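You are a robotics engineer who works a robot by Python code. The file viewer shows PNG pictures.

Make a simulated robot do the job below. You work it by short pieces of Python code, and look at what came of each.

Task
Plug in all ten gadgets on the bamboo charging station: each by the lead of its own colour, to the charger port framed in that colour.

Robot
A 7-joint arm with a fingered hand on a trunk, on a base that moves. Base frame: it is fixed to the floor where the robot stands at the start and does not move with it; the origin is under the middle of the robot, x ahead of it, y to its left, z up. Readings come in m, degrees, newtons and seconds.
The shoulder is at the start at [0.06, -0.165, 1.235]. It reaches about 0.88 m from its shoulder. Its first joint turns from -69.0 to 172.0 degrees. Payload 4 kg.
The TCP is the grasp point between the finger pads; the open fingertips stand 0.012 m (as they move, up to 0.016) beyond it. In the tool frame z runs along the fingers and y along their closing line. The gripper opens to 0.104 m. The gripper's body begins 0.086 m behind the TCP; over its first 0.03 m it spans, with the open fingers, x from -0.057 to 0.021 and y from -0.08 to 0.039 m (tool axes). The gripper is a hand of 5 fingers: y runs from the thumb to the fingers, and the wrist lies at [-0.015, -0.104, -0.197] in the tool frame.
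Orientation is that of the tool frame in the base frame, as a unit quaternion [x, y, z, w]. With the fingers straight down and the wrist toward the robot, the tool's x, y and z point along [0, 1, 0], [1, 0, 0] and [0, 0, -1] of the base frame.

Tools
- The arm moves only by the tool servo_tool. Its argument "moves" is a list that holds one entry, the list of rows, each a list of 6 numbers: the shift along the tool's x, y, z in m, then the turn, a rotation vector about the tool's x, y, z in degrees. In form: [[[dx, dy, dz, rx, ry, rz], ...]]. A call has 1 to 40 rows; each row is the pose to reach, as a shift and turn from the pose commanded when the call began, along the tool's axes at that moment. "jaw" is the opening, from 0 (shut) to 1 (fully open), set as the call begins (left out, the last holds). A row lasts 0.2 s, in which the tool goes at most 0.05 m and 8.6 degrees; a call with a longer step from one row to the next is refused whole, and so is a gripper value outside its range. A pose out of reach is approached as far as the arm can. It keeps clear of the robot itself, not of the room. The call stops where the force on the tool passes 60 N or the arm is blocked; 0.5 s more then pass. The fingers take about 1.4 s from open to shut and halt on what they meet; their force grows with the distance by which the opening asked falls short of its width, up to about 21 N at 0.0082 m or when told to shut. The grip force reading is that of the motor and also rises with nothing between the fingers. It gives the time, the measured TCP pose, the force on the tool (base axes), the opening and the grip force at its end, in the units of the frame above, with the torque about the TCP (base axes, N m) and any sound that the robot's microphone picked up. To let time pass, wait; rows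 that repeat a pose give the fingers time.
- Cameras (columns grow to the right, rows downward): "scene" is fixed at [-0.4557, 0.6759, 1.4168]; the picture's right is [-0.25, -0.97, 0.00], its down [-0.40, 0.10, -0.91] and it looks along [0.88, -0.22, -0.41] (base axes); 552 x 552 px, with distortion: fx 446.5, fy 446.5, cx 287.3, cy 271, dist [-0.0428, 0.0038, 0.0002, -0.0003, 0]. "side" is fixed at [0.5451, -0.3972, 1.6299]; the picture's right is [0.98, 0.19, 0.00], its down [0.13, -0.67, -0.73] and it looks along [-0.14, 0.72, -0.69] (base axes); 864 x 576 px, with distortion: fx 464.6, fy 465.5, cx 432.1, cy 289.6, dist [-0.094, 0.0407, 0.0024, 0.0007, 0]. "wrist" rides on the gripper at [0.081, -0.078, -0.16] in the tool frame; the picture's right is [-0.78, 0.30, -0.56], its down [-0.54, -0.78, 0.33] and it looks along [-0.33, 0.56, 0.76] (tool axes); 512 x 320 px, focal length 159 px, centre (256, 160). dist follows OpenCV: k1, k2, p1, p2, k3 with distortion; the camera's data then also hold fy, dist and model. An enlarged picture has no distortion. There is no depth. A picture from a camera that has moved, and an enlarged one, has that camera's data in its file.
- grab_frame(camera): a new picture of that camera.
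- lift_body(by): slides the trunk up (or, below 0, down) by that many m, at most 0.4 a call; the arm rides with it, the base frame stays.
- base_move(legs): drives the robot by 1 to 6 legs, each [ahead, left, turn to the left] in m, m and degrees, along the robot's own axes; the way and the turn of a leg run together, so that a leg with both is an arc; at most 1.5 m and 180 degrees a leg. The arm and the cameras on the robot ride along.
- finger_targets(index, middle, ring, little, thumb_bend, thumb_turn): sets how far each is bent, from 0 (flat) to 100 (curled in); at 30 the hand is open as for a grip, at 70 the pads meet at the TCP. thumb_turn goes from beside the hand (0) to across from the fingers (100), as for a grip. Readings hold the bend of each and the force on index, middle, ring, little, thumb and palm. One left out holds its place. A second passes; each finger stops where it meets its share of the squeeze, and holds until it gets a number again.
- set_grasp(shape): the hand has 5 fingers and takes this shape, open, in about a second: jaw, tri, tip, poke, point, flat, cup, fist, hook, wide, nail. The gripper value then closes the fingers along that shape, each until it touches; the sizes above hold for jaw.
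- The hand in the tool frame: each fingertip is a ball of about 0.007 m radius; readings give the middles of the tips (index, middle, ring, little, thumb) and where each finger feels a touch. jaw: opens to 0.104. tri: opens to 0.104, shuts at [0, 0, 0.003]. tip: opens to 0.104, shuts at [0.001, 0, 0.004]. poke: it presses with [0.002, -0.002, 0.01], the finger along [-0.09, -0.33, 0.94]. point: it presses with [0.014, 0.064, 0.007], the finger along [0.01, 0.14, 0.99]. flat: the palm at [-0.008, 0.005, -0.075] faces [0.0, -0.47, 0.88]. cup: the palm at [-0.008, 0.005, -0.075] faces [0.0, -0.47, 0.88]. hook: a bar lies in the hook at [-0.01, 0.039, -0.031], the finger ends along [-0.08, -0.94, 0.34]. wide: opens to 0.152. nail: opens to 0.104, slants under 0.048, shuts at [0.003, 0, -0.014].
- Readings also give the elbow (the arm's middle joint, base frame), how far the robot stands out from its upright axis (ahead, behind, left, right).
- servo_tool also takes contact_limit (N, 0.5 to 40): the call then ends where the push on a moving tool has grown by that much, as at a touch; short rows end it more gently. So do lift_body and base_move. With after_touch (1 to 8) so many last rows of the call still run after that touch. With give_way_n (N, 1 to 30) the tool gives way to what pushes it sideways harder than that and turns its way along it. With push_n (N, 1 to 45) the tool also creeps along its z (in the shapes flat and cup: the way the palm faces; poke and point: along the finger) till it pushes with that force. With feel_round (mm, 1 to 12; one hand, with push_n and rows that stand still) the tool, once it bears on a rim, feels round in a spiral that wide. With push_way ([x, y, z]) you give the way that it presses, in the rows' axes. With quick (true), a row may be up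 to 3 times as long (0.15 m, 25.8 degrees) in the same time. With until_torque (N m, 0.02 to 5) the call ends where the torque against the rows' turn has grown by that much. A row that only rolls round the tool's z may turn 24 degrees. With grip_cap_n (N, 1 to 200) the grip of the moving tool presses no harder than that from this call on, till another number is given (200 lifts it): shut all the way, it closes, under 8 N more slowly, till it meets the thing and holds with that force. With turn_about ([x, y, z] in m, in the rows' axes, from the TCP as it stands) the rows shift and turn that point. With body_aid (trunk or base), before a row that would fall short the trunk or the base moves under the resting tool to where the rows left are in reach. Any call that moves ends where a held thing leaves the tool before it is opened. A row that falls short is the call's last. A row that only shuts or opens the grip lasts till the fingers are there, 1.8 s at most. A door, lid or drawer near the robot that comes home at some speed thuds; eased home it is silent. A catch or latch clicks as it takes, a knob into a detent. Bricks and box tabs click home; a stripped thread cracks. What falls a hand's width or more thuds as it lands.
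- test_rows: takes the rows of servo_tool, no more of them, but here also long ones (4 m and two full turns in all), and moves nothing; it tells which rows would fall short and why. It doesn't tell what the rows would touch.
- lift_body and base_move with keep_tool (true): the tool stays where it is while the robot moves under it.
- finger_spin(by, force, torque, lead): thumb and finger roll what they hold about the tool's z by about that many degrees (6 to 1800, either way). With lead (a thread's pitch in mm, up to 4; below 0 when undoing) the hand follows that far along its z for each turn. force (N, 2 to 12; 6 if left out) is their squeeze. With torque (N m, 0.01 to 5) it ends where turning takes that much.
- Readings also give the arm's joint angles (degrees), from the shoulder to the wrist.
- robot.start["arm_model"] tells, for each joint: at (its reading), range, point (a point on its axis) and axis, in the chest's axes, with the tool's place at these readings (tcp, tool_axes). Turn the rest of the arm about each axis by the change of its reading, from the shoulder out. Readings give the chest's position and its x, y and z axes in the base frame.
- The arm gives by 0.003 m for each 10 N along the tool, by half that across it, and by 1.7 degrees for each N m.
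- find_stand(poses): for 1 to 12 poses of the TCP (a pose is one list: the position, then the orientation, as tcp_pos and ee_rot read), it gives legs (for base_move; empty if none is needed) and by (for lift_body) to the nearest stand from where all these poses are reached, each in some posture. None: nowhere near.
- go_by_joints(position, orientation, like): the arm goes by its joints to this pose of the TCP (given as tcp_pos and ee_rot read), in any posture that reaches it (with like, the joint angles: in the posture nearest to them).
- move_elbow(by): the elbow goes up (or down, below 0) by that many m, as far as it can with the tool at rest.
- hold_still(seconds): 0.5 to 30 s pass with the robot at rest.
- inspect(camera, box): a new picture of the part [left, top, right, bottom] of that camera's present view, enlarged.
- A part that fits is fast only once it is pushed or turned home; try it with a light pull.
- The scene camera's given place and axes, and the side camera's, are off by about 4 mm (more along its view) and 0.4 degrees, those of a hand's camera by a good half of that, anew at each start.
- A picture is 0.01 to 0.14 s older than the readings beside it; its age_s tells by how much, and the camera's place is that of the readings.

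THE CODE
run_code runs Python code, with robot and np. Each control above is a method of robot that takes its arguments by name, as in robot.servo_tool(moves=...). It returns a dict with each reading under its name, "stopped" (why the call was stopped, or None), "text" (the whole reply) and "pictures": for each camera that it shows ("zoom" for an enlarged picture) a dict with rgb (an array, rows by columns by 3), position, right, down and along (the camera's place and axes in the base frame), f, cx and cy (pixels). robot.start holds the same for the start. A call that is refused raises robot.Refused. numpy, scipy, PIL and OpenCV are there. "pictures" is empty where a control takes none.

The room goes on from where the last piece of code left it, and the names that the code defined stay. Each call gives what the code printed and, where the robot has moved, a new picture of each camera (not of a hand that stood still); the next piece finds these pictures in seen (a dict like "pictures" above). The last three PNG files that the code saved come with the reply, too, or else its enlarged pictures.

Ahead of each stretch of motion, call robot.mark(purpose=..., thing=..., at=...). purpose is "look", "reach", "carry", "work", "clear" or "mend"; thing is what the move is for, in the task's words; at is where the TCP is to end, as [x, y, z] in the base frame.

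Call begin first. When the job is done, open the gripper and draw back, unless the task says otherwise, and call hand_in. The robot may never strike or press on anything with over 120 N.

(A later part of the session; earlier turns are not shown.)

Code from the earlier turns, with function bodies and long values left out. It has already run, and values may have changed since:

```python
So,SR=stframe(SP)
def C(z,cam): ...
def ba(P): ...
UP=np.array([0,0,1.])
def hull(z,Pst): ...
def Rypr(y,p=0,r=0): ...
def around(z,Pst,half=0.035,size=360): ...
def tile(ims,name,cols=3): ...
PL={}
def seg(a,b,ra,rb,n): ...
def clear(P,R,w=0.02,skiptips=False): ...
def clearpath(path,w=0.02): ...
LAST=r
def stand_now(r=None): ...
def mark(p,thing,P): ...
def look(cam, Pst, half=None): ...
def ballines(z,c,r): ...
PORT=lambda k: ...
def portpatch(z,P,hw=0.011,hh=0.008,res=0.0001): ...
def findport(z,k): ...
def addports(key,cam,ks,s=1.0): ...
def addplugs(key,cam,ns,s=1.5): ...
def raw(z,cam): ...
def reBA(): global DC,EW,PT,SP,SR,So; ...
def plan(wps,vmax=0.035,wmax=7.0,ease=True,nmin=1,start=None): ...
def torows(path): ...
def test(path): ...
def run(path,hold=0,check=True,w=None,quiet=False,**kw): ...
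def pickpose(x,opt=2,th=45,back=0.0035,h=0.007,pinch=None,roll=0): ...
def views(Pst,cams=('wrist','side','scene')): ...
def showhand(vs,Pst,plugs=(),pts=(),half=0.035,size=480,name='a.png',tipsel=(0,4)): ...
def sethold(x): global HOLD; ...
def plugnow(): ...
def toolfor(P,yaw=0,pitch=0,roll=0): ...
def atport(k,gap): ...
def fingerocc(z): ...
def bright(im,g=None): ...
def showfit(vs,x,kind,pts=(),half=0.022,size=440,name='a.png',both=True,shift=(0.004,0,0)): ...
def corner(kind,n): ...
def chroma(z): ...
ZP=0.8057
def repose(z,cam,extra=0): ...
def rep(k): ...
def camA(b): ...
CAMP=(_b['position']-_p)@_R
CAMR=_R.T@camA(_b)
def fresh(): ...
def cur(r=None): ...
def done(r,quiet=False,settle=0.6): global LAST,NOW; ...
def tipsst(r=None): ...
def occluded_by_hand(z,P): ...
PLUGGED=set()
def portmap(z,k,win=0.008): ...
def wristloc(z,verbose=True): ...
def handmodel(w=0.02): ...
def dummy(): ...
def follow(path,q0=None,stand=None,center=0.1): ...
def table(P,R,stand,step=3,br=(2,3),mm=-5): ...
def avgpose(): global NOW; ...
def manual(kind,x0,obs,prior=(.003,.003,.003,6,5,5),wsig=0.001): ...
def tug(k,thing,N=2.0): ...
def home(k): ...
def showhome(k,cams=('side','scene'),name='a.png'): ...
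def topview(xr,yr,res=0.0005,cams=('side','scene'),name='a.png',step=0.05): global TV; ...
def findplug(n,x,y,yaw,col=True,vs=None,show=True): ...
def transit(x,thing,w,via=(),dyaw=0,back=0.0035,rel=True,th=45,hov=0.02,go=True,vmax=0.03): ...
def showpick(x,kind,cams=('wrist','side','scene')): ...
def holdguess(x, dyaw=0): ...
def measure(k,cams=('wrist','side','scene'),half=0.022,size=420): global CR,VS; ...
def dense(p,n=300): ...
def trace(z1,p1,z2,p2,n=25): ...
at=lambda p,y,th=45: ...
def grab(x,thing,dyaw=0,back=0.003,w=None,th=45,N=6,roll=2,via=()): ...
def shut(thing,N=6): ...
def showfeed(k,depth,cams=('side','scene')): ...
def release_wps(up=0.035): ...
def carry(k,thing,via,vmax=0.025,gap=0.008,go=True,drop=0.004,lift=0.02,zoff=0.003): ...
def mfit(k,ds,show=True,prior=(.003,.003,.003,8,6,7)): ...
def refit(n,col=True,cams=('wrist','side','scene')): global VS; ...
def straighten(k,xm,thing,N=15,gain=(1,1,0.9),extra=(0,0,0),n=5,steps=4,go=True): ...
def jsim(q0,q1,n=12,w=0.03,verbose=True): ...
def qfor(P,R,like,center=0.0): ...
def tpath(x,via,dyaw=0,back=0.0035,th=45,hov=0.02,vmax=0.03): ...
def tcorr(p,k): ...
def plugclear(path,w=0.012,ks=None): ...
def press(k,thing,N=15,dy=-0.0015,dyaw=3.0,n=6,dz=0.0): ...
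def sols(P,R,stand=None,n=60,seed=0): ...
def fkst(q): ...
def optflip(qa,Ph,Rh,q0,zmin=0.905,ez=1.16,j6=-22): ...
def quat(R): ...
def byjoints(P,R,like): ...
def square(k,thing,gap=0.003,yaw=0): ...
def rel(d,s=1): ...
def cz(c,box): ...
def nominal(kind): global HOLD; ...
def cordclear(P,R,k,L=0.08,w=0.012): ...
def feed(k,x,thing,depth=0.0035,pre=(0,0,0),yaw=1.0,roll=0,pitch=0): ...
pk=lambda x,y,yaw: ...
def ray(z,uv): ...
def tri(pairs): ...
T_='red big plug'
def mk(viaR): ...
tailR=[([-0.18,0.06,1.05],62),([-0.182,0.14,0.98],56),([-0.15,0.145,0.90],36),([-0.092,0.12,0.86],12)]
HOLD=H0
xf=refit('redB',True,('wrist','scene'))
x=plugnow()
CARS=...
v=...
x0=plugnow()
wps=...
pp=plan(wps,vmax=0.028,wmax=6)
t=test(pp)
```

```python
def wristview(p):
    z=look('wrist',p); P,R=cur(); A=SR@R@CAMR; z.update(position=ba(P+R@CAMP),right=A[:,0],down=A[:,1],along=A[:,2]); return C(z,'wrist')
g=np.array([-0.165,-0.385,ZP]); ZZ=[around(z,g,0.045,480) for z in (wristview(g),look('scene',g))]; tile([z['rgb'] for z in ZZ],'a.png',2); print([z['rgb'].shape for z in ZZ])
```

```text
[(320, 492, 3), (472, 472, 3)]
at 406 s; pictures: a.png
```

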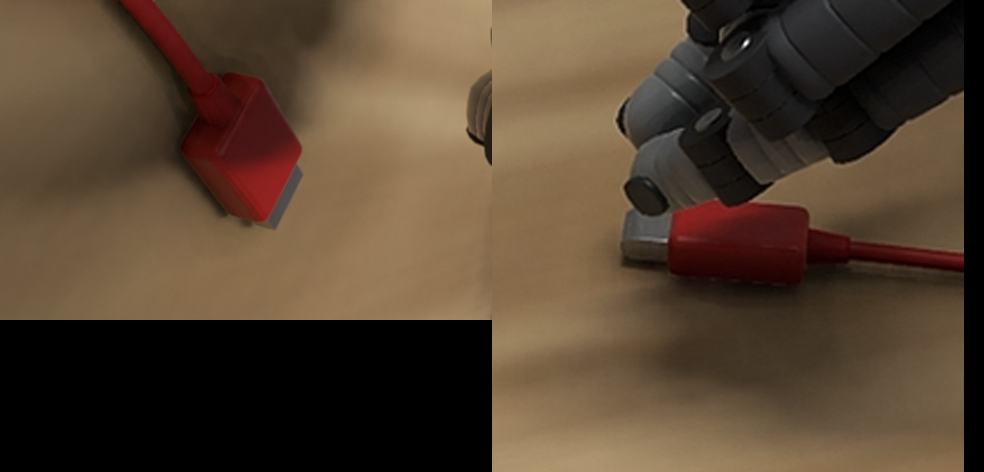

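```python
x=manual('B',np.array([-0.162,-0.386,ZP,58,0,0]),[(ZZ[0],dict(rtl=(262,79),rtr=(218,158),rbr=(181,150),ftl=(303,150),ftr=(266,222))),(ZZ[1],dict(ftl=(668-492,241),fbl=(668-492,274),rtl=(805-492,250),rbl=(801-492,285),rtr=(810-492,208)))],prior=(.01,.01,.002,20,3,3)); print(x)
PL['redB']=np.r_[x[:2],ZP,x[3],0,0]; xf=refit('redB',True,('wrist','scene'))
```

```text
res [-0.6  1.3  0.4 -0.6  0.4 -0.9 -0.5  0.1  0.2  0.1  2.9 -0.3  2.2 -0.4 -2.2  0.7 -0.6 -0.6 -2.1  0.5] wrist shift [ 0.2 -0.6  0.1]
[-0.1675 -0.386   0.806  58.6546 -0.0102 -0.5592]
redB [-0.1675 -0.386   0.8057 58.6546  0.      0.    ] -> [-0.1674 -0.3865  0.8057 58.4936  0.      0.    ] [100, 25] 0.25
at 406 s; pictures: a.png
```

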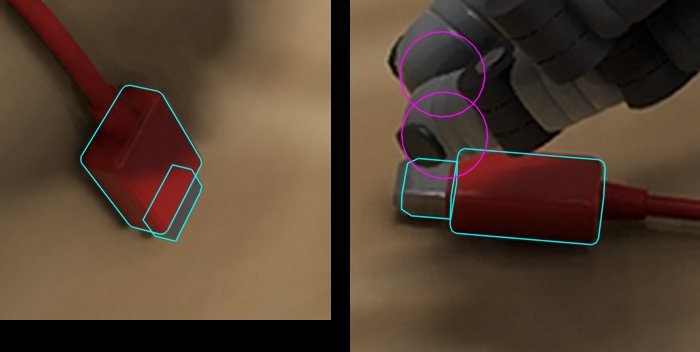

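```python
x=PL['redB'].copy(); Ph,Rh=pickpose(x,h=0.024,back=0.005,roll=2); Pp,Rp=pickpose(x,h=0.0068,back=0.003,roll=2)
print({k:round(float(v),4) for k,v in clear(Pp,Rp,0.028).items() if v<0.06})
path=plan([(Ph,Rh),(Pp+[0,0,0.008],Rp),(Pp+[0,0,0.001],Rp)],vmax=0.011,wmax=5)
mark('mend',T_,Pp); run(path,quiet=True,w=0.028); avgpose(); print('near:',((cur()[0]-Pp)*1000).round(1),'F',(np.array(LAST['ft_force'])@SR).round(1))
P,R=cur(); run([(P,R)],hold=2,check=False,quiet=True,push_n=6,push_way=[float(a) for a in -UP@R]); avgpose(); print('down:',((cur()[0]-Pp)*1000).round(1),'F',(np.array(LAST['ft_force'])@SR).round(1),'tips z',tipsst()[[0,4],2],'ff',LAST['finger forces'])
P,R=cur(); run([(P,R)],hold=4,w=0.0,check=False,quiet=True,push_n=6,push_way=[float(a) for a in -UP@R]); avgpose()
print(LAST['finger forces'],tipsst()[[0,4],2],holdguess(x), LAST['fingertips'][0],LAST['fingertips'][4],[l for l in LAST['text'].split('\n') if l.startswith('touch')])
measure('Cred',cams=('wrist','scene'),half=0.022,size=340)
```

```text
{'bench': -0.0007}
near: [-0.1 -0.1  2. ] F [-0.1  0.2  0.2]
    mean force: [-0.35, -0.9, 2.33]
down: [ 0.2 -1.3 -0.8] F [-0.2 -0.9  3.1] tips z [0.8082 0.809 ] ff [0.0, 0.0, 0.0, 0.1, 3.8, 0.0]
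    mean force: [-1.38, 0.52, 5.55]
[24.1, 0.0, 0.0, 0.0, 19.4, 0.1] [0.8082 0.8087] [-0.1693 -0.3849  0.8057 58.6298  0.      0.    ] [-0.0002, 0.0129, 0.0041] [-0.0006, -0.0125, 0.0025] ['touch: [[0.001, 0.0107, 0.0065], -, -, -, [-0.0023, -0.0065, 0.0027]]']
   expected [-0.1693 -0.3849  0.8057 58.6298  0.      0.    ] port [-0.      0.1099  0.8307] offsets [0, 332] grip 21.6
at 412 s; pictures: scene, wrist, side, a.png
```

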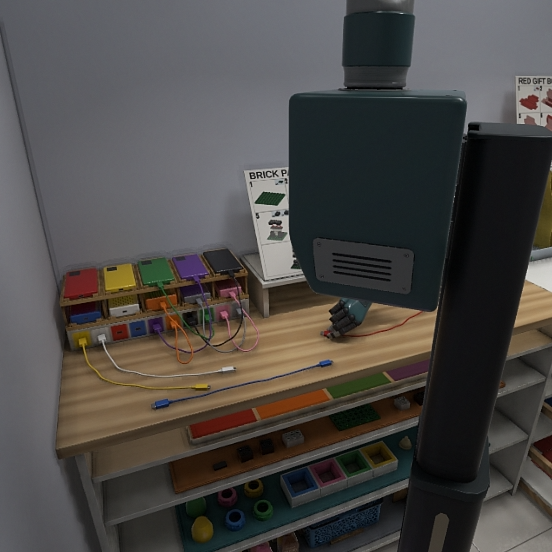

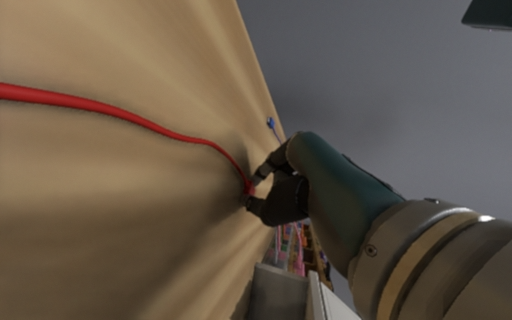

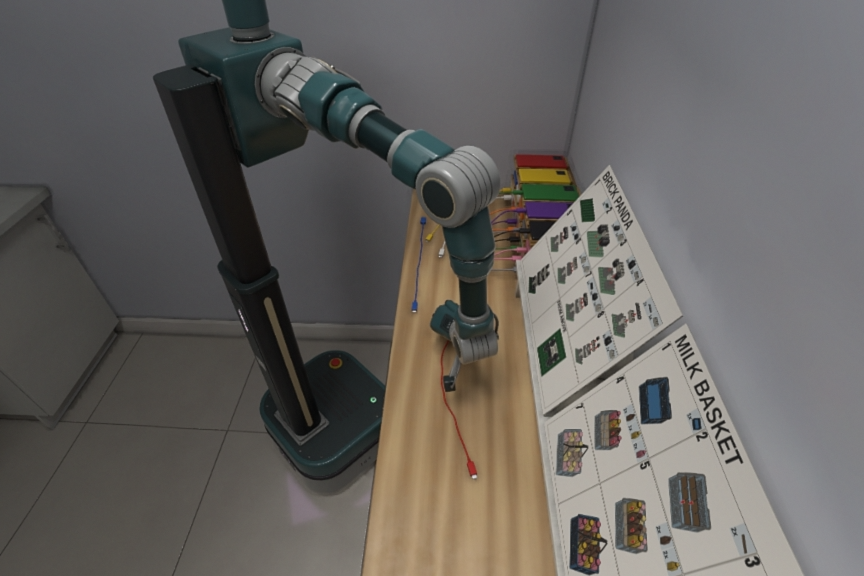

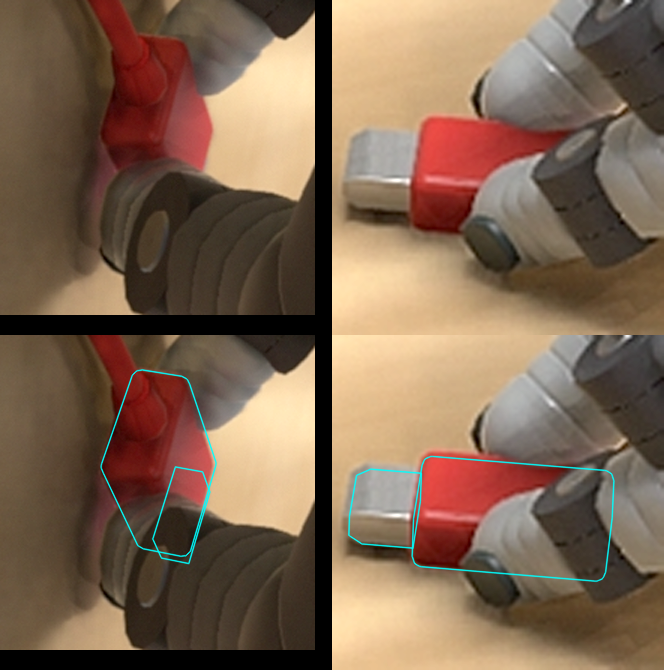

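```python
v=[([-0.18,-0.36,0.835],62),([-0.208,-0.27,0.85],65),([-0.206,-0.1,0.87],64),([-0.198,0.08,0.89],58),([-0.188,0.17,0.89],50),([-0.148,0.155,0.88],32),([-0.092,0.12,0.86],12)]
x0=plugnow(); wps=[toolfor(x0[:3]+[-0.001,0.002,0.012],x0[3])]+[toolfor(p,y) for p,y in v]+[toolfor(atport('Cred',0.024)+[0,0,0.008],2),toolfor(atport('Cred',0.009)+[0,0,0.003])]
pp=plan(wps,vmax=0.026,wmax=6); t=test(pp); print(len(pp),t,{k:float(v) for k,v in clearpath(pp,0.012).items() if v<0.05},plugclear(pp))
tt=[test(pp+[toolfor(home('Cred')[:3],*ypr)])[:30] for ypr in [(0,0,0),(-5,0,0),(0,0,-7),(0,6,0)]]; print(tt)
assert t.startswith('every') and len(pp)<40 and all(a.startswith('every') for a in tt)
mark('carry',T_,pp[-1][0]); run(pp,hold=1); avgpose(); print(LAST['fingertips'][0],LAST['fingertips'][4]); measure('Cred')
```

```text
33 every row is in reach {'bench': 0.0112, 'station': 0.0255, 'shelf': 0.0326, 'gadgets': 0.0273} {'Cwhite': 0.0152}
['every row is in reach', 'every row is in reach', 'every row is in reach', 'every row is in reach']
t 419.0 | P [-0.0347  0.1101  0.8359] (settled [0.9 1.1 0.4] ) F [ 0.2 -0.   0.3] w 0.0107 grip 8.9 q [ 34  32 -62  76 -10 -38  16] elb [-0.21 -0.3   1.09]
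    off mm [ 0.6  0.6 -2.6] deg [-0.3 -0.1 -0.1]
[0.001, 0.0124, 0.0039] [-0.001, -0.0145, 0.0026]
   expected [-0.03    0.1098  0.8309 -0.1674 -0.0857 -0.3589] port [-0.      0.1099  0.8307] offsets [0, 424, 848] grip 8.9
at 419 s; pictures: scene, wrist, side, a.png
```

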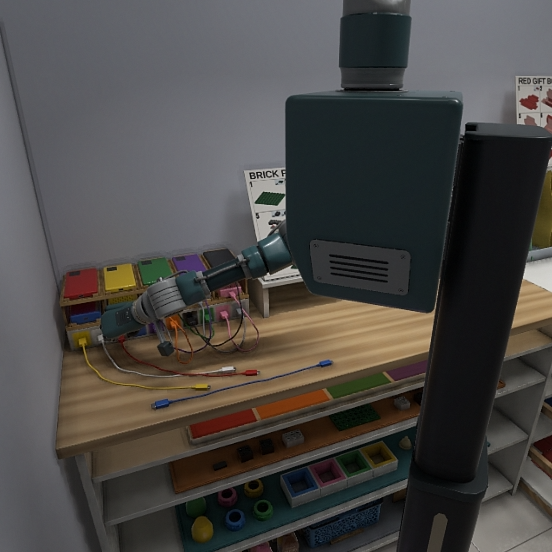

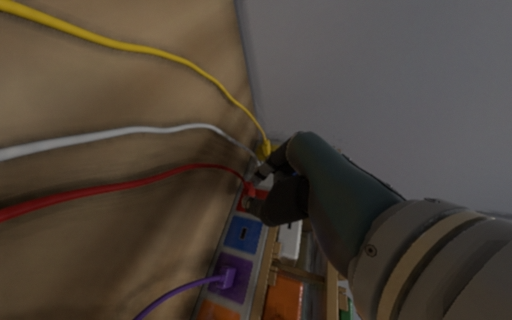

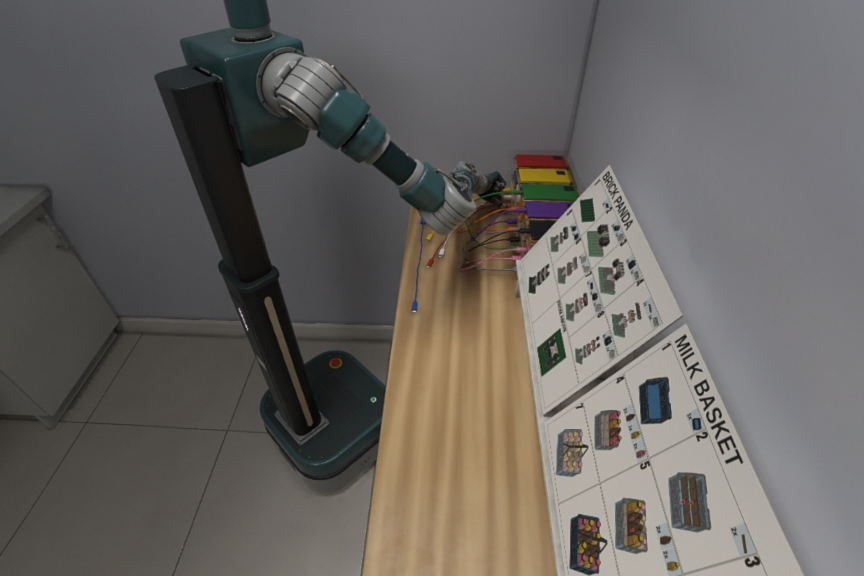

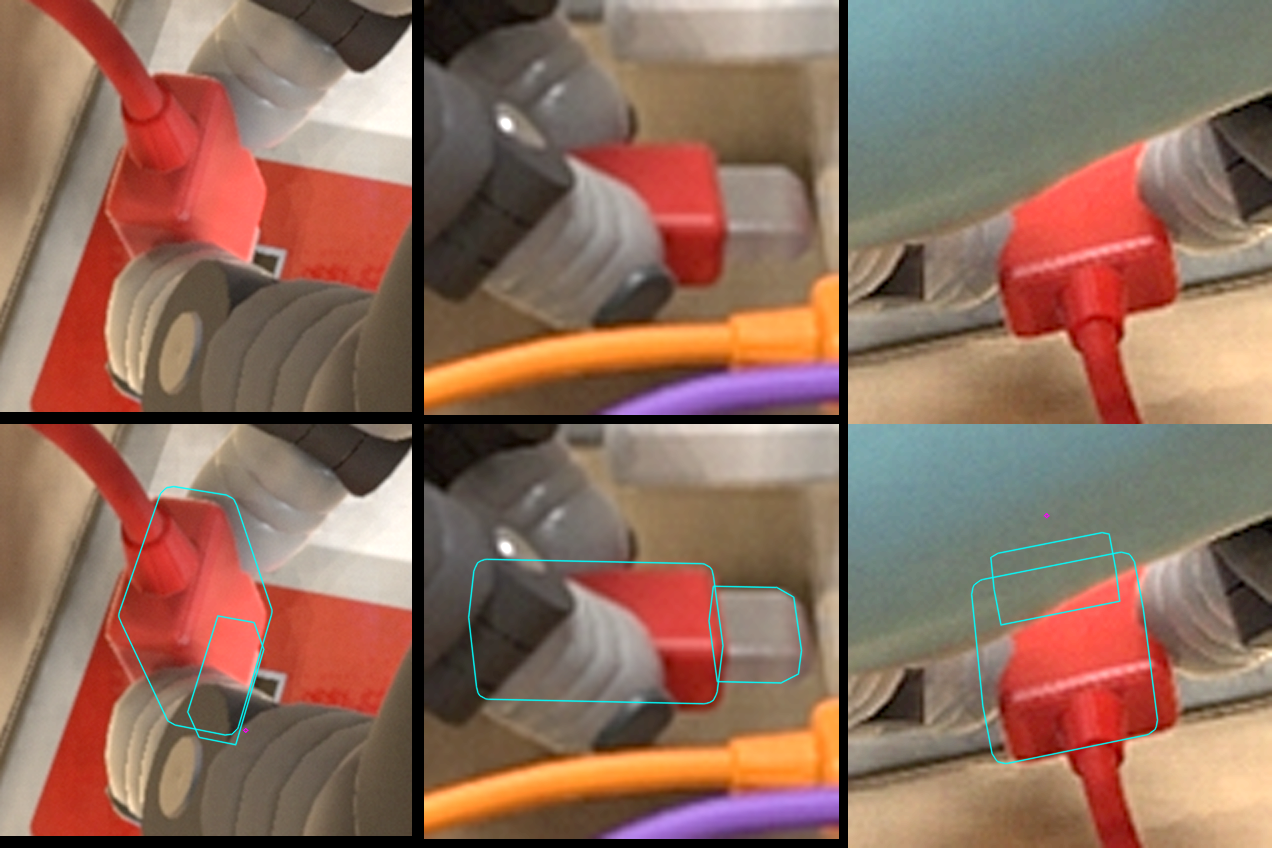

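```python
xm=mfit('Cred',[dict(rtl=(222,82),rtr=(183,226),rbr=(106,212),ftl=(266,188)),dict(ftl=(289,144),ftr=(300,220),fbr=(296,284),mtl=(371,168),mtr=(384,228)),dict(rtl=(155,277),rtr=(320,235),rbr=(330,299),rbl=(163,339))],prior=(.003,.003,.003,10,8,10))
```

```text
res [-0.1  1.4 -1.  -0.9  1.3 -0.4 -0.1  0.  -1.3 -0.1  1.   0.5  0.1 -1.2  0.1  1.5 -0.1 -0.8  1.3 -0.7 -2.2  1.7 -1.7  0.4  2.6 -1.2] wrist shift [-0.7 -0.  -0.3]
   fit [-0.0296  0.1085  0.8309  2.596  -0.8043 -0.417 ] tip vs port [-8.4 -0.4  0.5]
at 419 s; pictures: a.png
```

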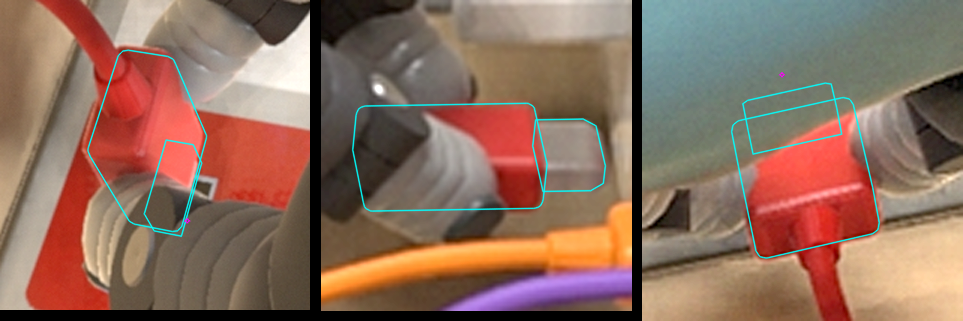

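```python
T_='red big plug into the red charger port'
tip,F=feed('Cred',xm,T_,depth=0.0035,yaw=1.8,roll=-0.4,pitch=-0.3,pre=(0,-0.0004,0.0002)); showfeed('Cred',0.002)
```

```text
feed: F [-3.  -0.7  0.1] [0.0012, 0.0117, 0.0031] [-0.0007, -0.0134, 0.0029]
   tip vs port mm [ 3.5  0.1 -0.2] (home at 8.5) ypr [ 2.2 -0.3 -0.1] ff 19.6 20.7 tq [ 0.01 -0.02 -0.05]
at 421 s; pictures: scene, wrist, side, a.png
```

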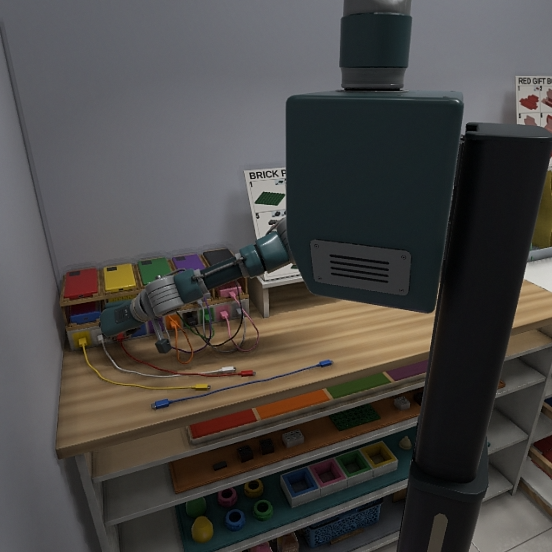

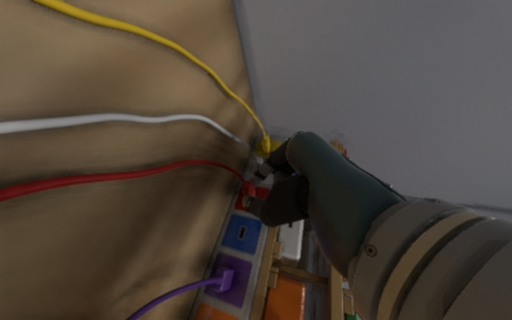

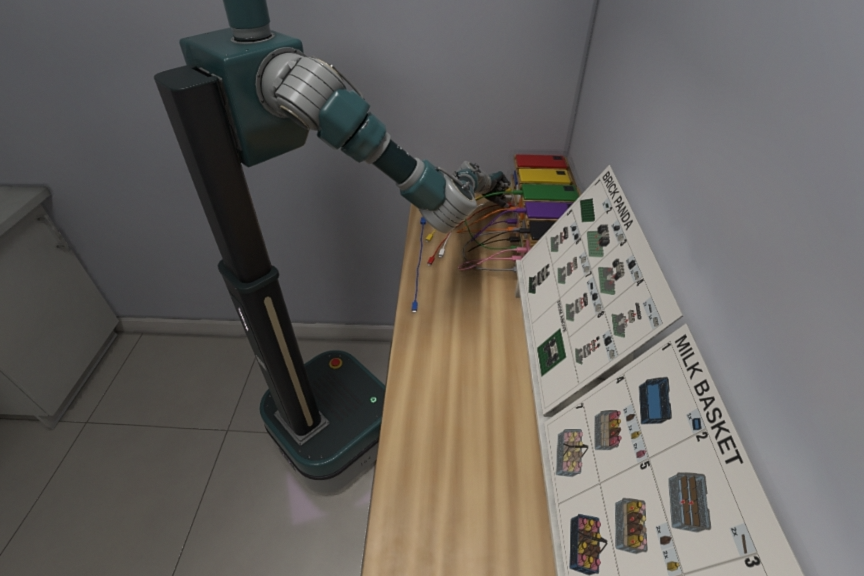

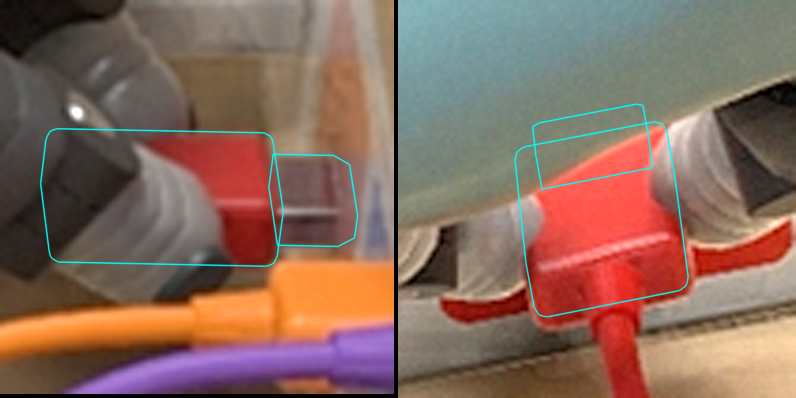

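```python
if press('Cred',T_,N=17,dy=-0.0008,dyaw=0.6,n=7,dz=0.0008): tug('Cred',T_); PLUGGED.add('Cred')
showhome('Cred',name='b.png'); print(len(PLUGGED))
topview((-0.33,-0.05),(-0.38,0.2),0.0006,('side','scene'))
```

```text
mean force: [-13.06, -3.86, 1.37] / heard: snap
   press: F [-16.7  -2.1   2.5]
   tip vs port mm [12.4  0.7 -0.9] (home at 8.5) ypr [ 2.8  0.  -0.2] ff 22.0 24.5 tq [ 0.01  0.06 -0.06]
    mean force: [-2.4, 1.28, -0.69]
   tug: F [ 5.   2.2 -1.3]
   tip vs port mm [ 7.5 -1.2 -0.6] (home at 8.5) ypr [ 2.3 -0.4 -0.1] ff 20.4 18.3 tq [ 0.05 -0.01  0.04]
15
at 425 s; pictures: scene, wrist, side, b.png, a.png
```

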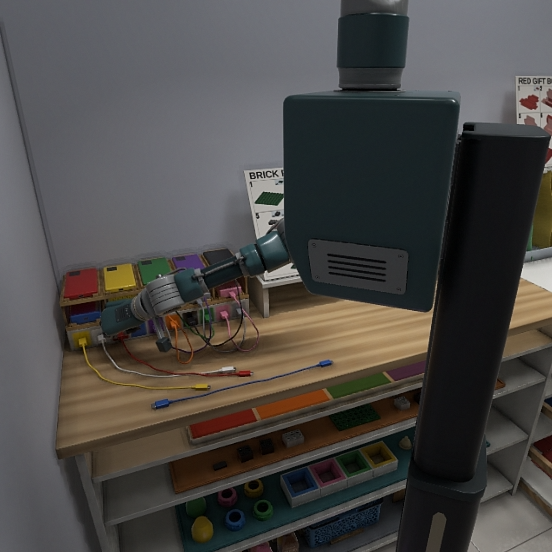

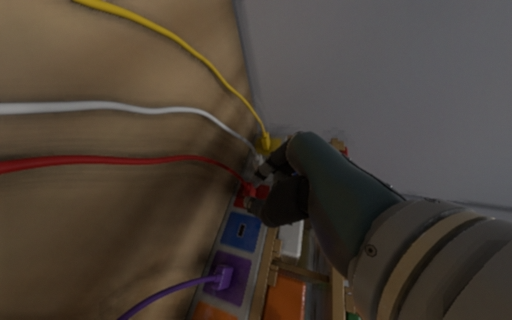

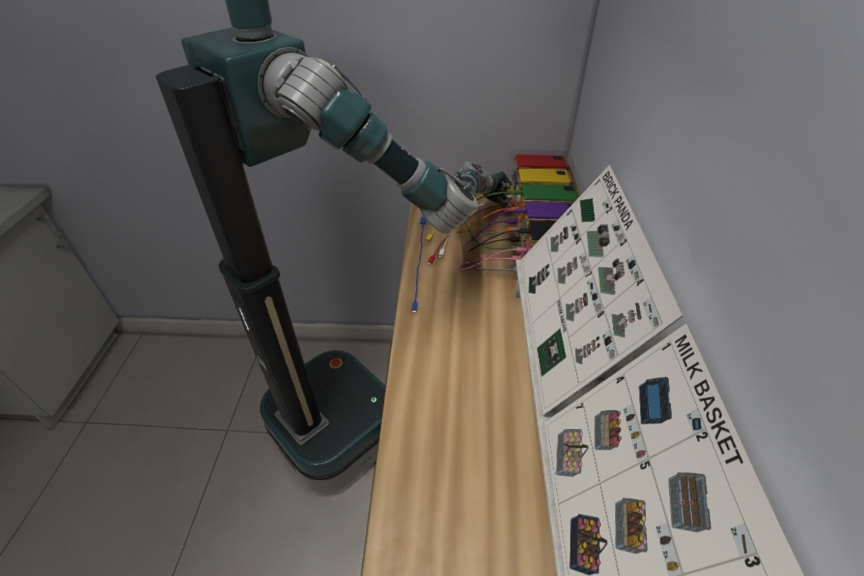

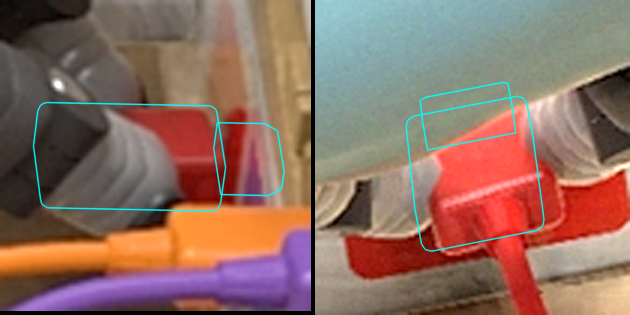

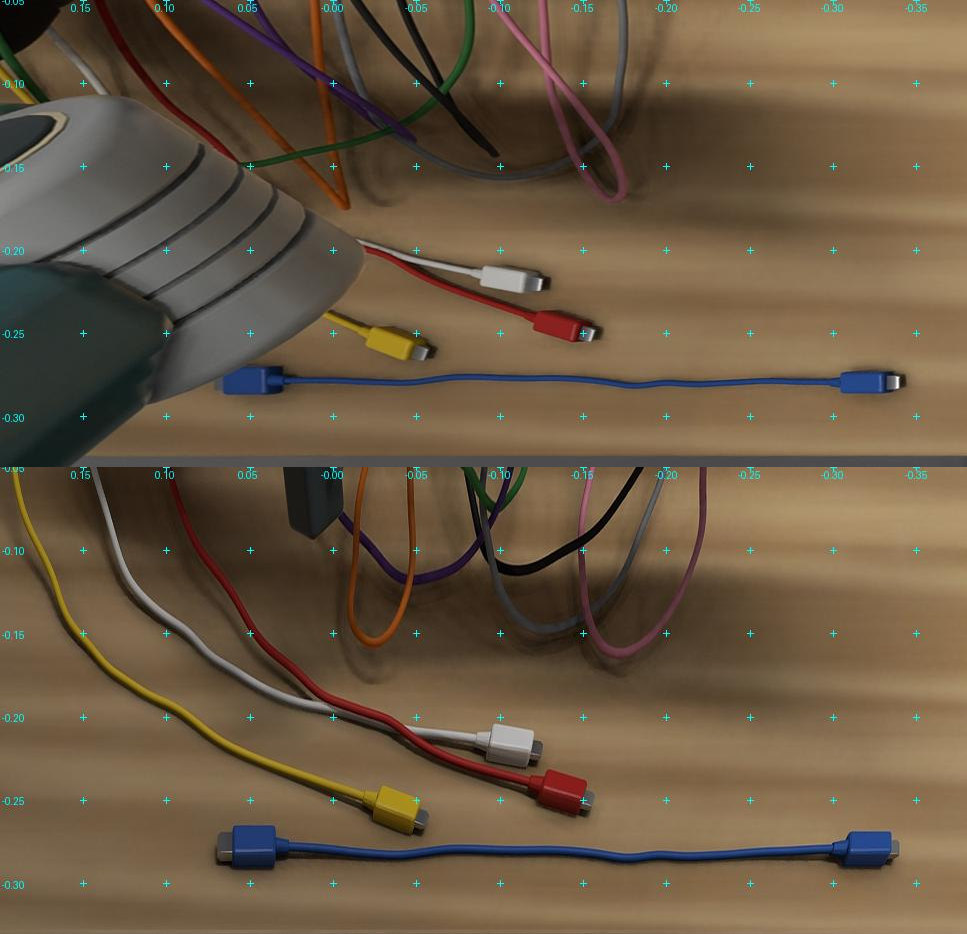

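```python
T_='blue big plug'
TV=[look('scene',[-0.279,0.048,ZP])]; findplug('blueB',-0.279,0.048,89,show=True)
via=[at([-0.14,0.095,0.90],35),at([-0.235,0.045,0.88],72)]
tp=tpath(PL['blueB'],via,dyaw=-2); print(len(tp),test(tp))
H0=HOLD; nominal('B')
viaB=[([-0.265,0.03,0.87],82),([-0.2,-0.035,1.0],70),([-0.135,-0.04,1.065],58),([-0.115,0.01,1.055],54),([-0.14,0.085,0.95],46),([-0.125,0.095,0.885],26),([-0.08,0.074,0.856],9)]
w3=[pickpose(PL['blueB'],h=0.0068)]+[toolfor(p,y) for p,y in viaB+[(atport('Cblue',0.01),0),(home('Cblue')[:3],0)]]; HOLD=H0
print(test(tp[2::2]+w3)); pp=plan(w3,start=tp[-1]); print({k:float(v) for k,v in clearpath(pp,0.012).items() if v<0.05},plugclear(pp))
```

```text
blueB [-0.2773  0.048   0.8057 90.0283  0.      0.    ] [63] 0.27
20 every row is in reach
every row is in reach
{'bench': -0.001, 'station': 0.0081, 'shelf': 0.0213, 'gadgets': 0.0098} {'Cpurple': 0.0043, 'Cred': 0.0067}
at 425 s; pictures: scene, wrist, side, b.png
```

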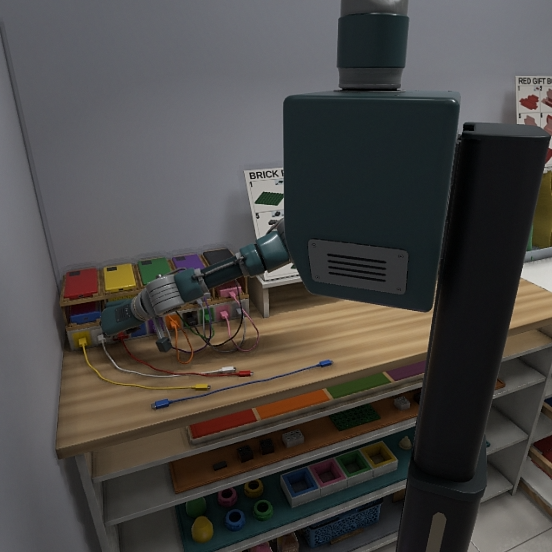

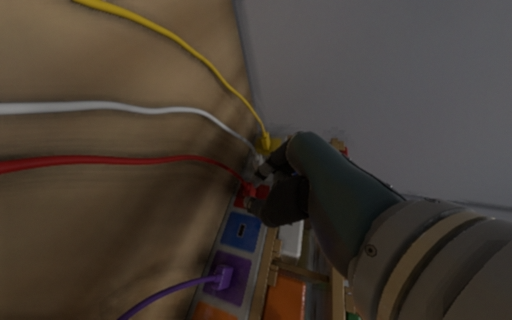

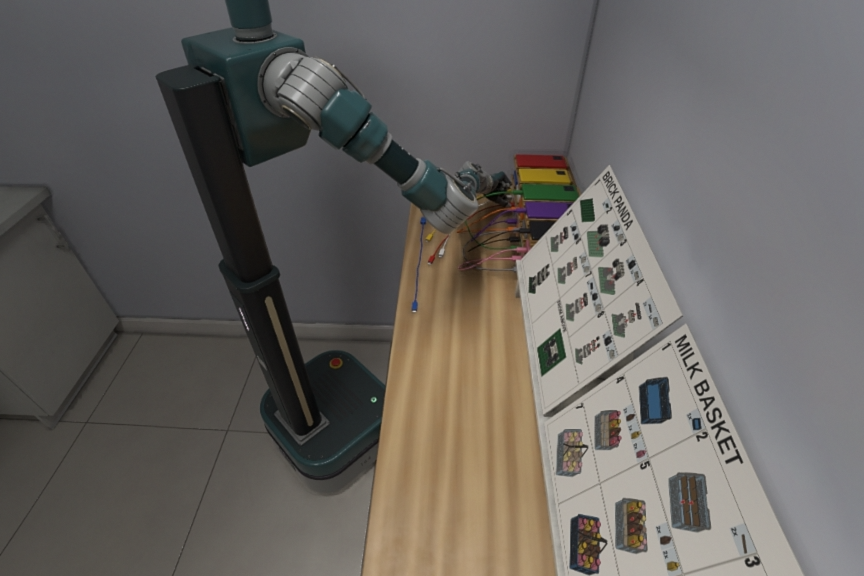

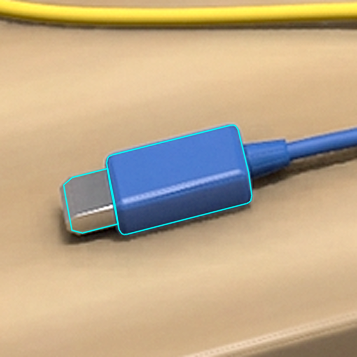

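```python
transit(PL['blueB'],T_,0.027,via=via,dyaw=-2)
xf=refit('blueB',True,('wrist','scene'))
```

```text
20 {'bench': 0.0118, 'wall': 0.093, 'riser': 0.1681, 'leg': 0.1818, 'station': 0.0381, 'shelf': 0.0365, 'gadgets': 0.0395, 'board': 0.1804}
t 431.2 | P [-0.2828  0.0388  0.8237] (settled [-0.7  1.8 -0.2] ) F [0.1 0.3 0. ] w 0.0269 grip 0.0 q [  73   41 -133   91   18   24  -25] elb [-0.13 -0.27  1.24]
    off mm [-4.2  0.6 -0.4] deg [-0.1  0.2  0.1]
blueB [-0.2773  0.048   0.8057 90.0283  0.      0.    ] -> [-0.2762  0.0483  0.8057 89.7376  0.      0.    ] [70, 33] 0.28
at 431 s; pictures: scene, wrist, side, a.png
```

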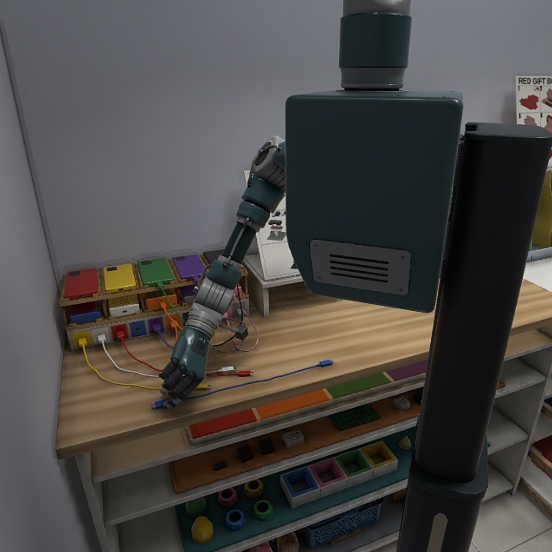

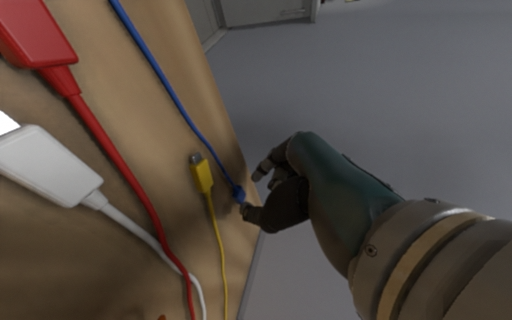

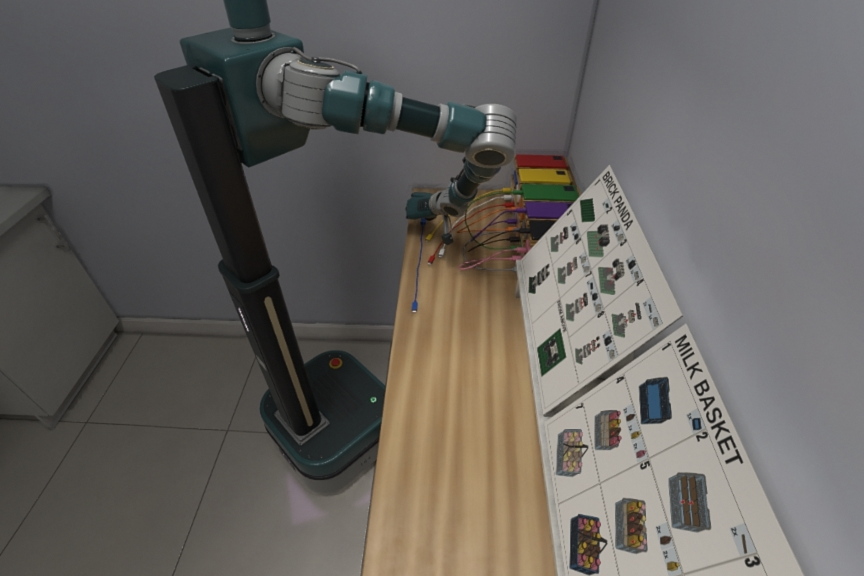

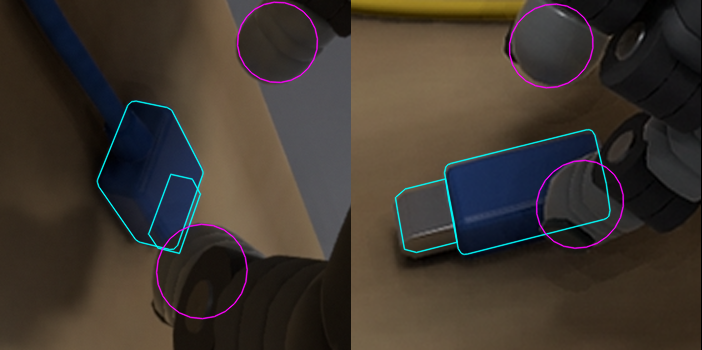

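```python
x=(PL['blueB']+xf)/2
grab(x,T_,dyaw=-1); shut(T_); print(holdguess(x), LAST['fingertips'][0],LAST['fingertips'][4],[l for l in LAST['text'].split('\n') if l.startswith('touch')])
p=carry('Cblue',T_,viaB,go=False); print(plugclear(p))
print([test(p+[toolfor(home('Cblue')[:3],*ypr)])[:60] for ypr in [(0,0,0),(-5,0,0),(0,0,-7),(0,6,0)]])
showfit([look(c,x[:3]) for c in ('scene',)],plugnow(),'B',[],both=True,size=300)
```

```text
near: [-0.3 -0.8  0.9] F [ 0.8 -0.2  1.4]
    mean force: [0.54, -1.11, 4.79]
down: [ 0.8 -2.2 -0.1] F [-0.4 -3.   7.7] tips z [0.8091 0.8094] ff [0.1, 0.0, 0.0, 0.0, 7.7, 0.0]
    mean force: [-0.96, -0.53, 6.03]
shut: grip 21.2 ff [26.6, 0.1, 0.0, 0.0, 20.7, 0.0] tips z [0.8078 0.8103] apart 0.0254 F [-1.4 -0.3  5.1]
[-0.2813  0.0482  0.8057 89.0171  0.      0.    ] [-0.0001, 0.014, 0.0053] [-0.0026, -0.0111, 0.0027] ['touch: [[0.0003, 0.0121, 0.0059], -, -, -, [-0.0014, -0.0071, 0.003]]']
30 {'bench': 0.0273, 'station': 0.0249, 'gadgets': 0.0265} home clear 0.0056
every row is in reach
(array([  76.,   48., -131.,   98.,   14.,   22.,  -18.]), True, array([-0.12, -0.31,  1.26]))
(array([  88.,   59., -137.,  110.,   12.,   19.,  -12.]), True, array([-0.12, -0.38,  1.31]))
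(array([ 106.,   70., -147.,  117.,   -2.,   19.,    5.]), np.False_, array([-0.13, -0.44,  1.35]))
(array([ 120.,   80., -147.,  119.,  -32.,   23.,   43.]), True, array([-0.16, -0.49,  1.35]))
(array([ 115.,   75., -141.,  115.,  -31.,   17.,   50.]), True, array([-0.15, -0.47,  1.36]))
(array([ 100.,   63., -131.,  111.,  -26.,    3.,   49.]), True, array([-0.12, -0.4 ,  1.34]))
(array([  82.,   55., -121.,  105.,  -27.,   -8.,   49.]), True, array([-0.11, -0.35,  1.29]))
(array([  72.,   46., -119.,   99.,  -21.,  -31.,   53.]), True, array([-0.12, -0.3 ,  1.24]))
(array([  66.,   43., -115.,   92.,  -16.,  -43.,   57.]), True, array([-0.13, -0.29,  1.21]))
(array([  63.,   41., -113.,   83.,  -14.,  -43.,   60.]), True, array([-0.14, -0.28,  1.2 ]))
{'Cpurple': 0.0116, 'Cred': 0.0161}
['every row is in reach', 'every row is in reach', 'every row is in reach', 'every row is in reach']
at 435 s; pictures: scene, wrist, side, a.png
```

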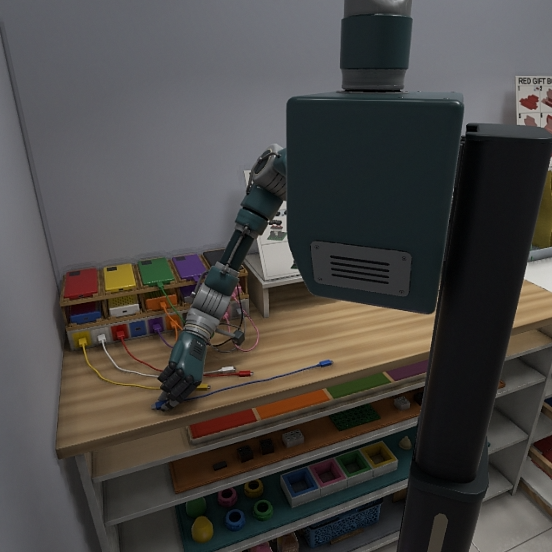

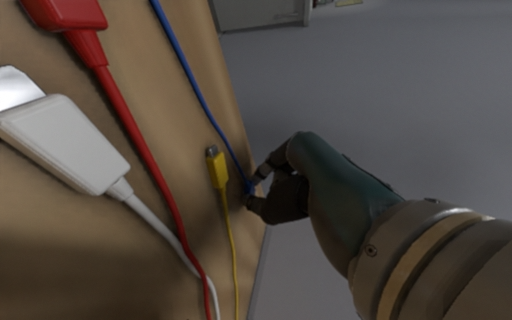

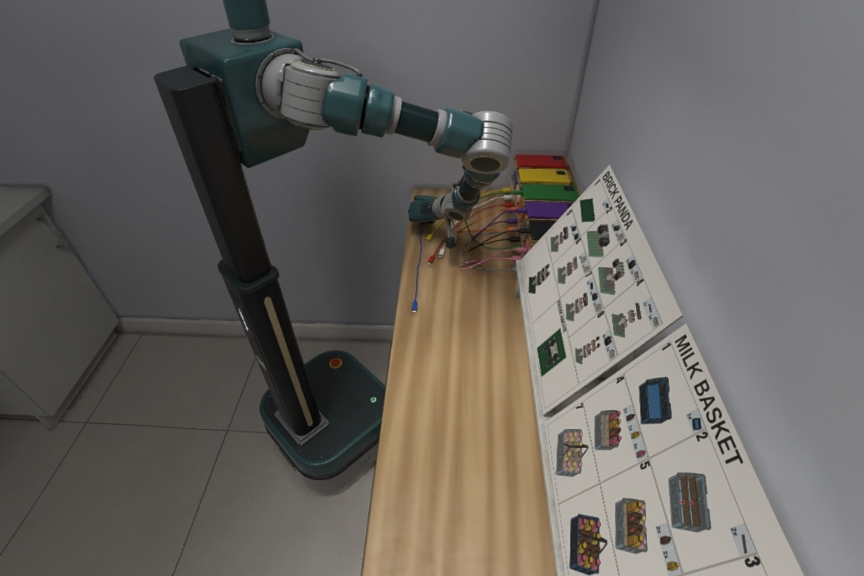

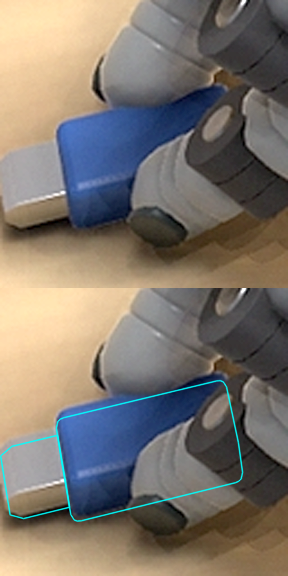

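```python
x0=plugnow(); wps=[toolfor(x0[:3]+[0,0,0.02],x0[3])]+[toolfor(p,y) for p,y in viaB[:4]]
pp=plan(wps,vmax=0.026,wmax=6); mark('carry',T_,toolfor(atport('Cblue',0.008))[0]); run(pp); avgpose(); print(plugnow(),LAST['finger forces'],LAST['fingertips'][0],LAST['fingertips'][4])
topview((-0.33,-0.05),(-0.38,0.2),0.0006,('side','scene'))
```

```text
t 440.0 | P [-0.1173  0.0054  1.0602] (settled [0.2 3.2 2.2] ) F [ 0.4 -0.1  0.2] w 0.0079 grip 10.0 q [ 105   74 -130  114  -43   15   62] elb [-0.14 -0.45  1.34]
    off mm [-0.4  0.9  0. ] deg [-0.2 -0.3  0.1]
[-0.1155  0.0093  1.0539 54.0609 -0.0761 -0.3893] [10.8, 0.1, 0.0, 0.0, 10.7, 0.0] [0.0004, 0.0126, 0.0048] [-0.0021, -0.0132, 0.0024]
at 440 s; pictures: scene, wrist, side, a.png
```

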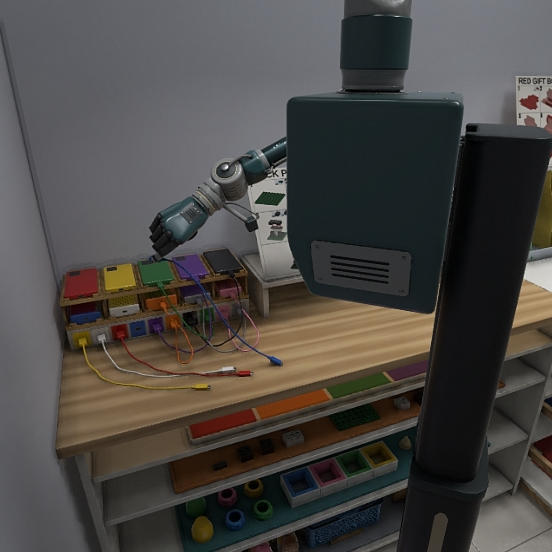

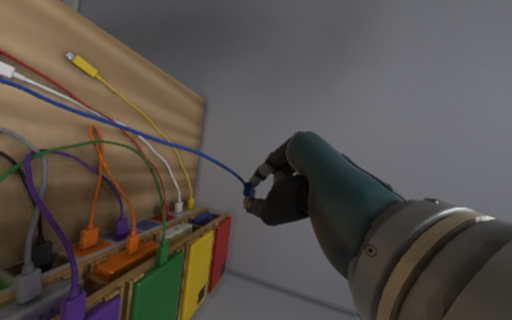

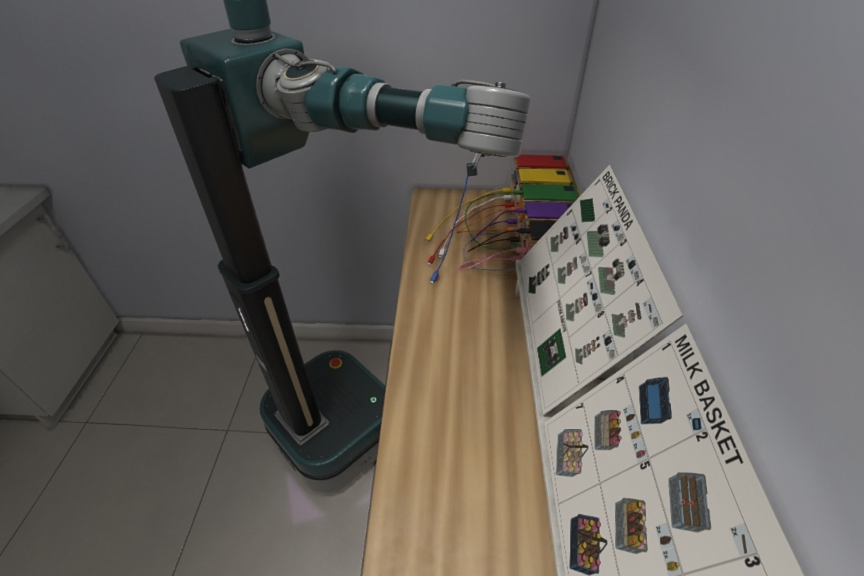

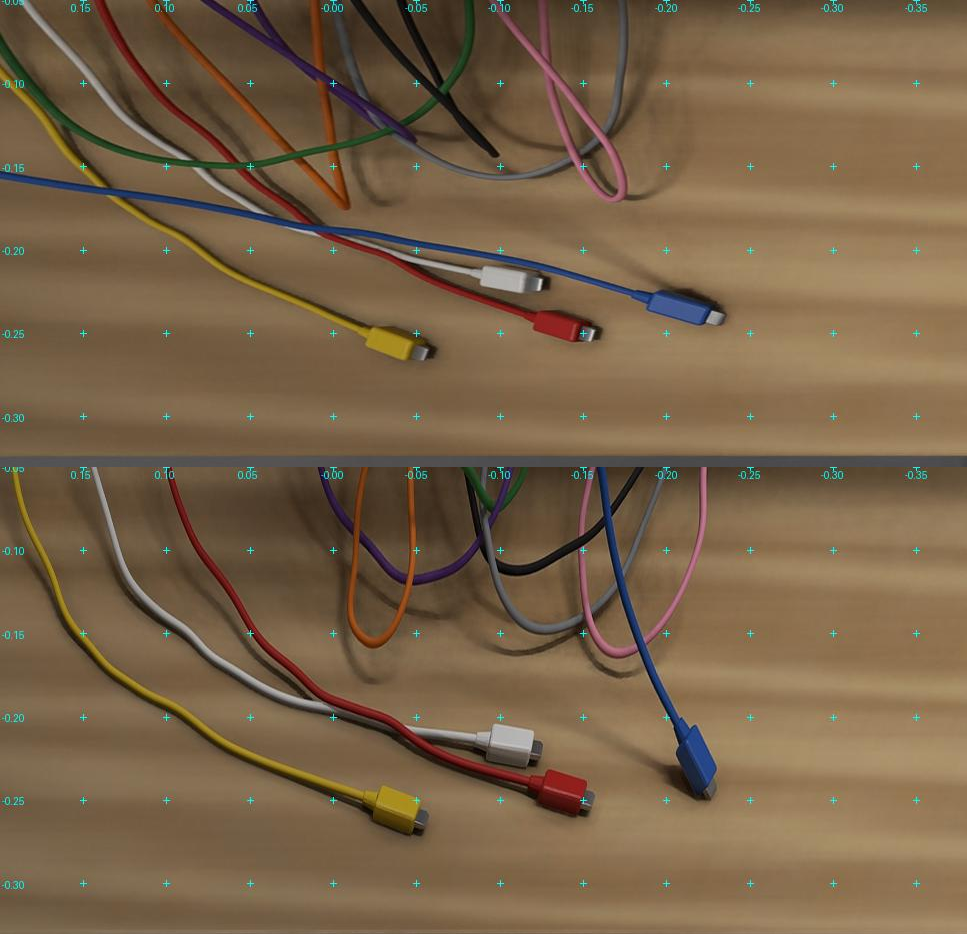

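```python
v=[([-0.13,0.07,0.97],44),([-0.118,0.088,0.89],26),([-0.078,0.073,0.856],9)]
wps=[toolfor(p,y) for p,y in v]+[toolfor(atport('Cblue',0.024)+[0,0,0.008],2),toolfor(atport('Cblue',0.009)+[0,0,0.002])]
pp=plan(wps,vmax=0.025,wmax=6); t=test(pp); print(len(pp),t,{k:float(v) for k,v in clearpath(pp,0.012).items() if v<0.05},plugclear(pp))
tt=[test(pp+[toolfor(home('Cblue')[:3],*ypr)])[:30] for ypr in [(0,0,0),(-5,0,0),(0,0,-7),(0,6,0)]]; print(tt)
assert t.startswith('every') and all(a.startswith('every') for a in tt)
run(pp,hold=1); avgpose(); print(LAST['fingertips'][0],LAST['fingertips'][4]); measure('Cblue')
```

```text
15 every row is in reach {'bench': 0.0261, 'station': 0.0259, 'shelf': 0.033, 'gadgets': 0.0275} {'Cpurple': 0.0119, 'Cred': 0.0164}
['every row is in reach', 'every row is in reach', 'every row is in reach', 'every row is in reach']
t 443.6 | P [-0.0363  0.0661  0.8401] (settled [1.6 1.1 1.9] ) F [-0.6 -0.7 -0.2] w 0.0076 grip 9.6 q [  68   39 -121   84  -14  -45   66] elb [-0.13 -0.27  1.21]
    off mm [-0.7  1.8  2.2] deg [0.4 0.  0.1]
[0.0005, 0.0129, 0.0036] [-0.0012, -0.0131, 0.0028]
   expected [-0.0316  0.0673  0.8339  0.1165  0.0458  0.3408] port [0.     0.0659 0.8307] offsets [0, 430, 860] grip 9.6
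at 444 s; pictures: scene, wrist, side, a.png
```

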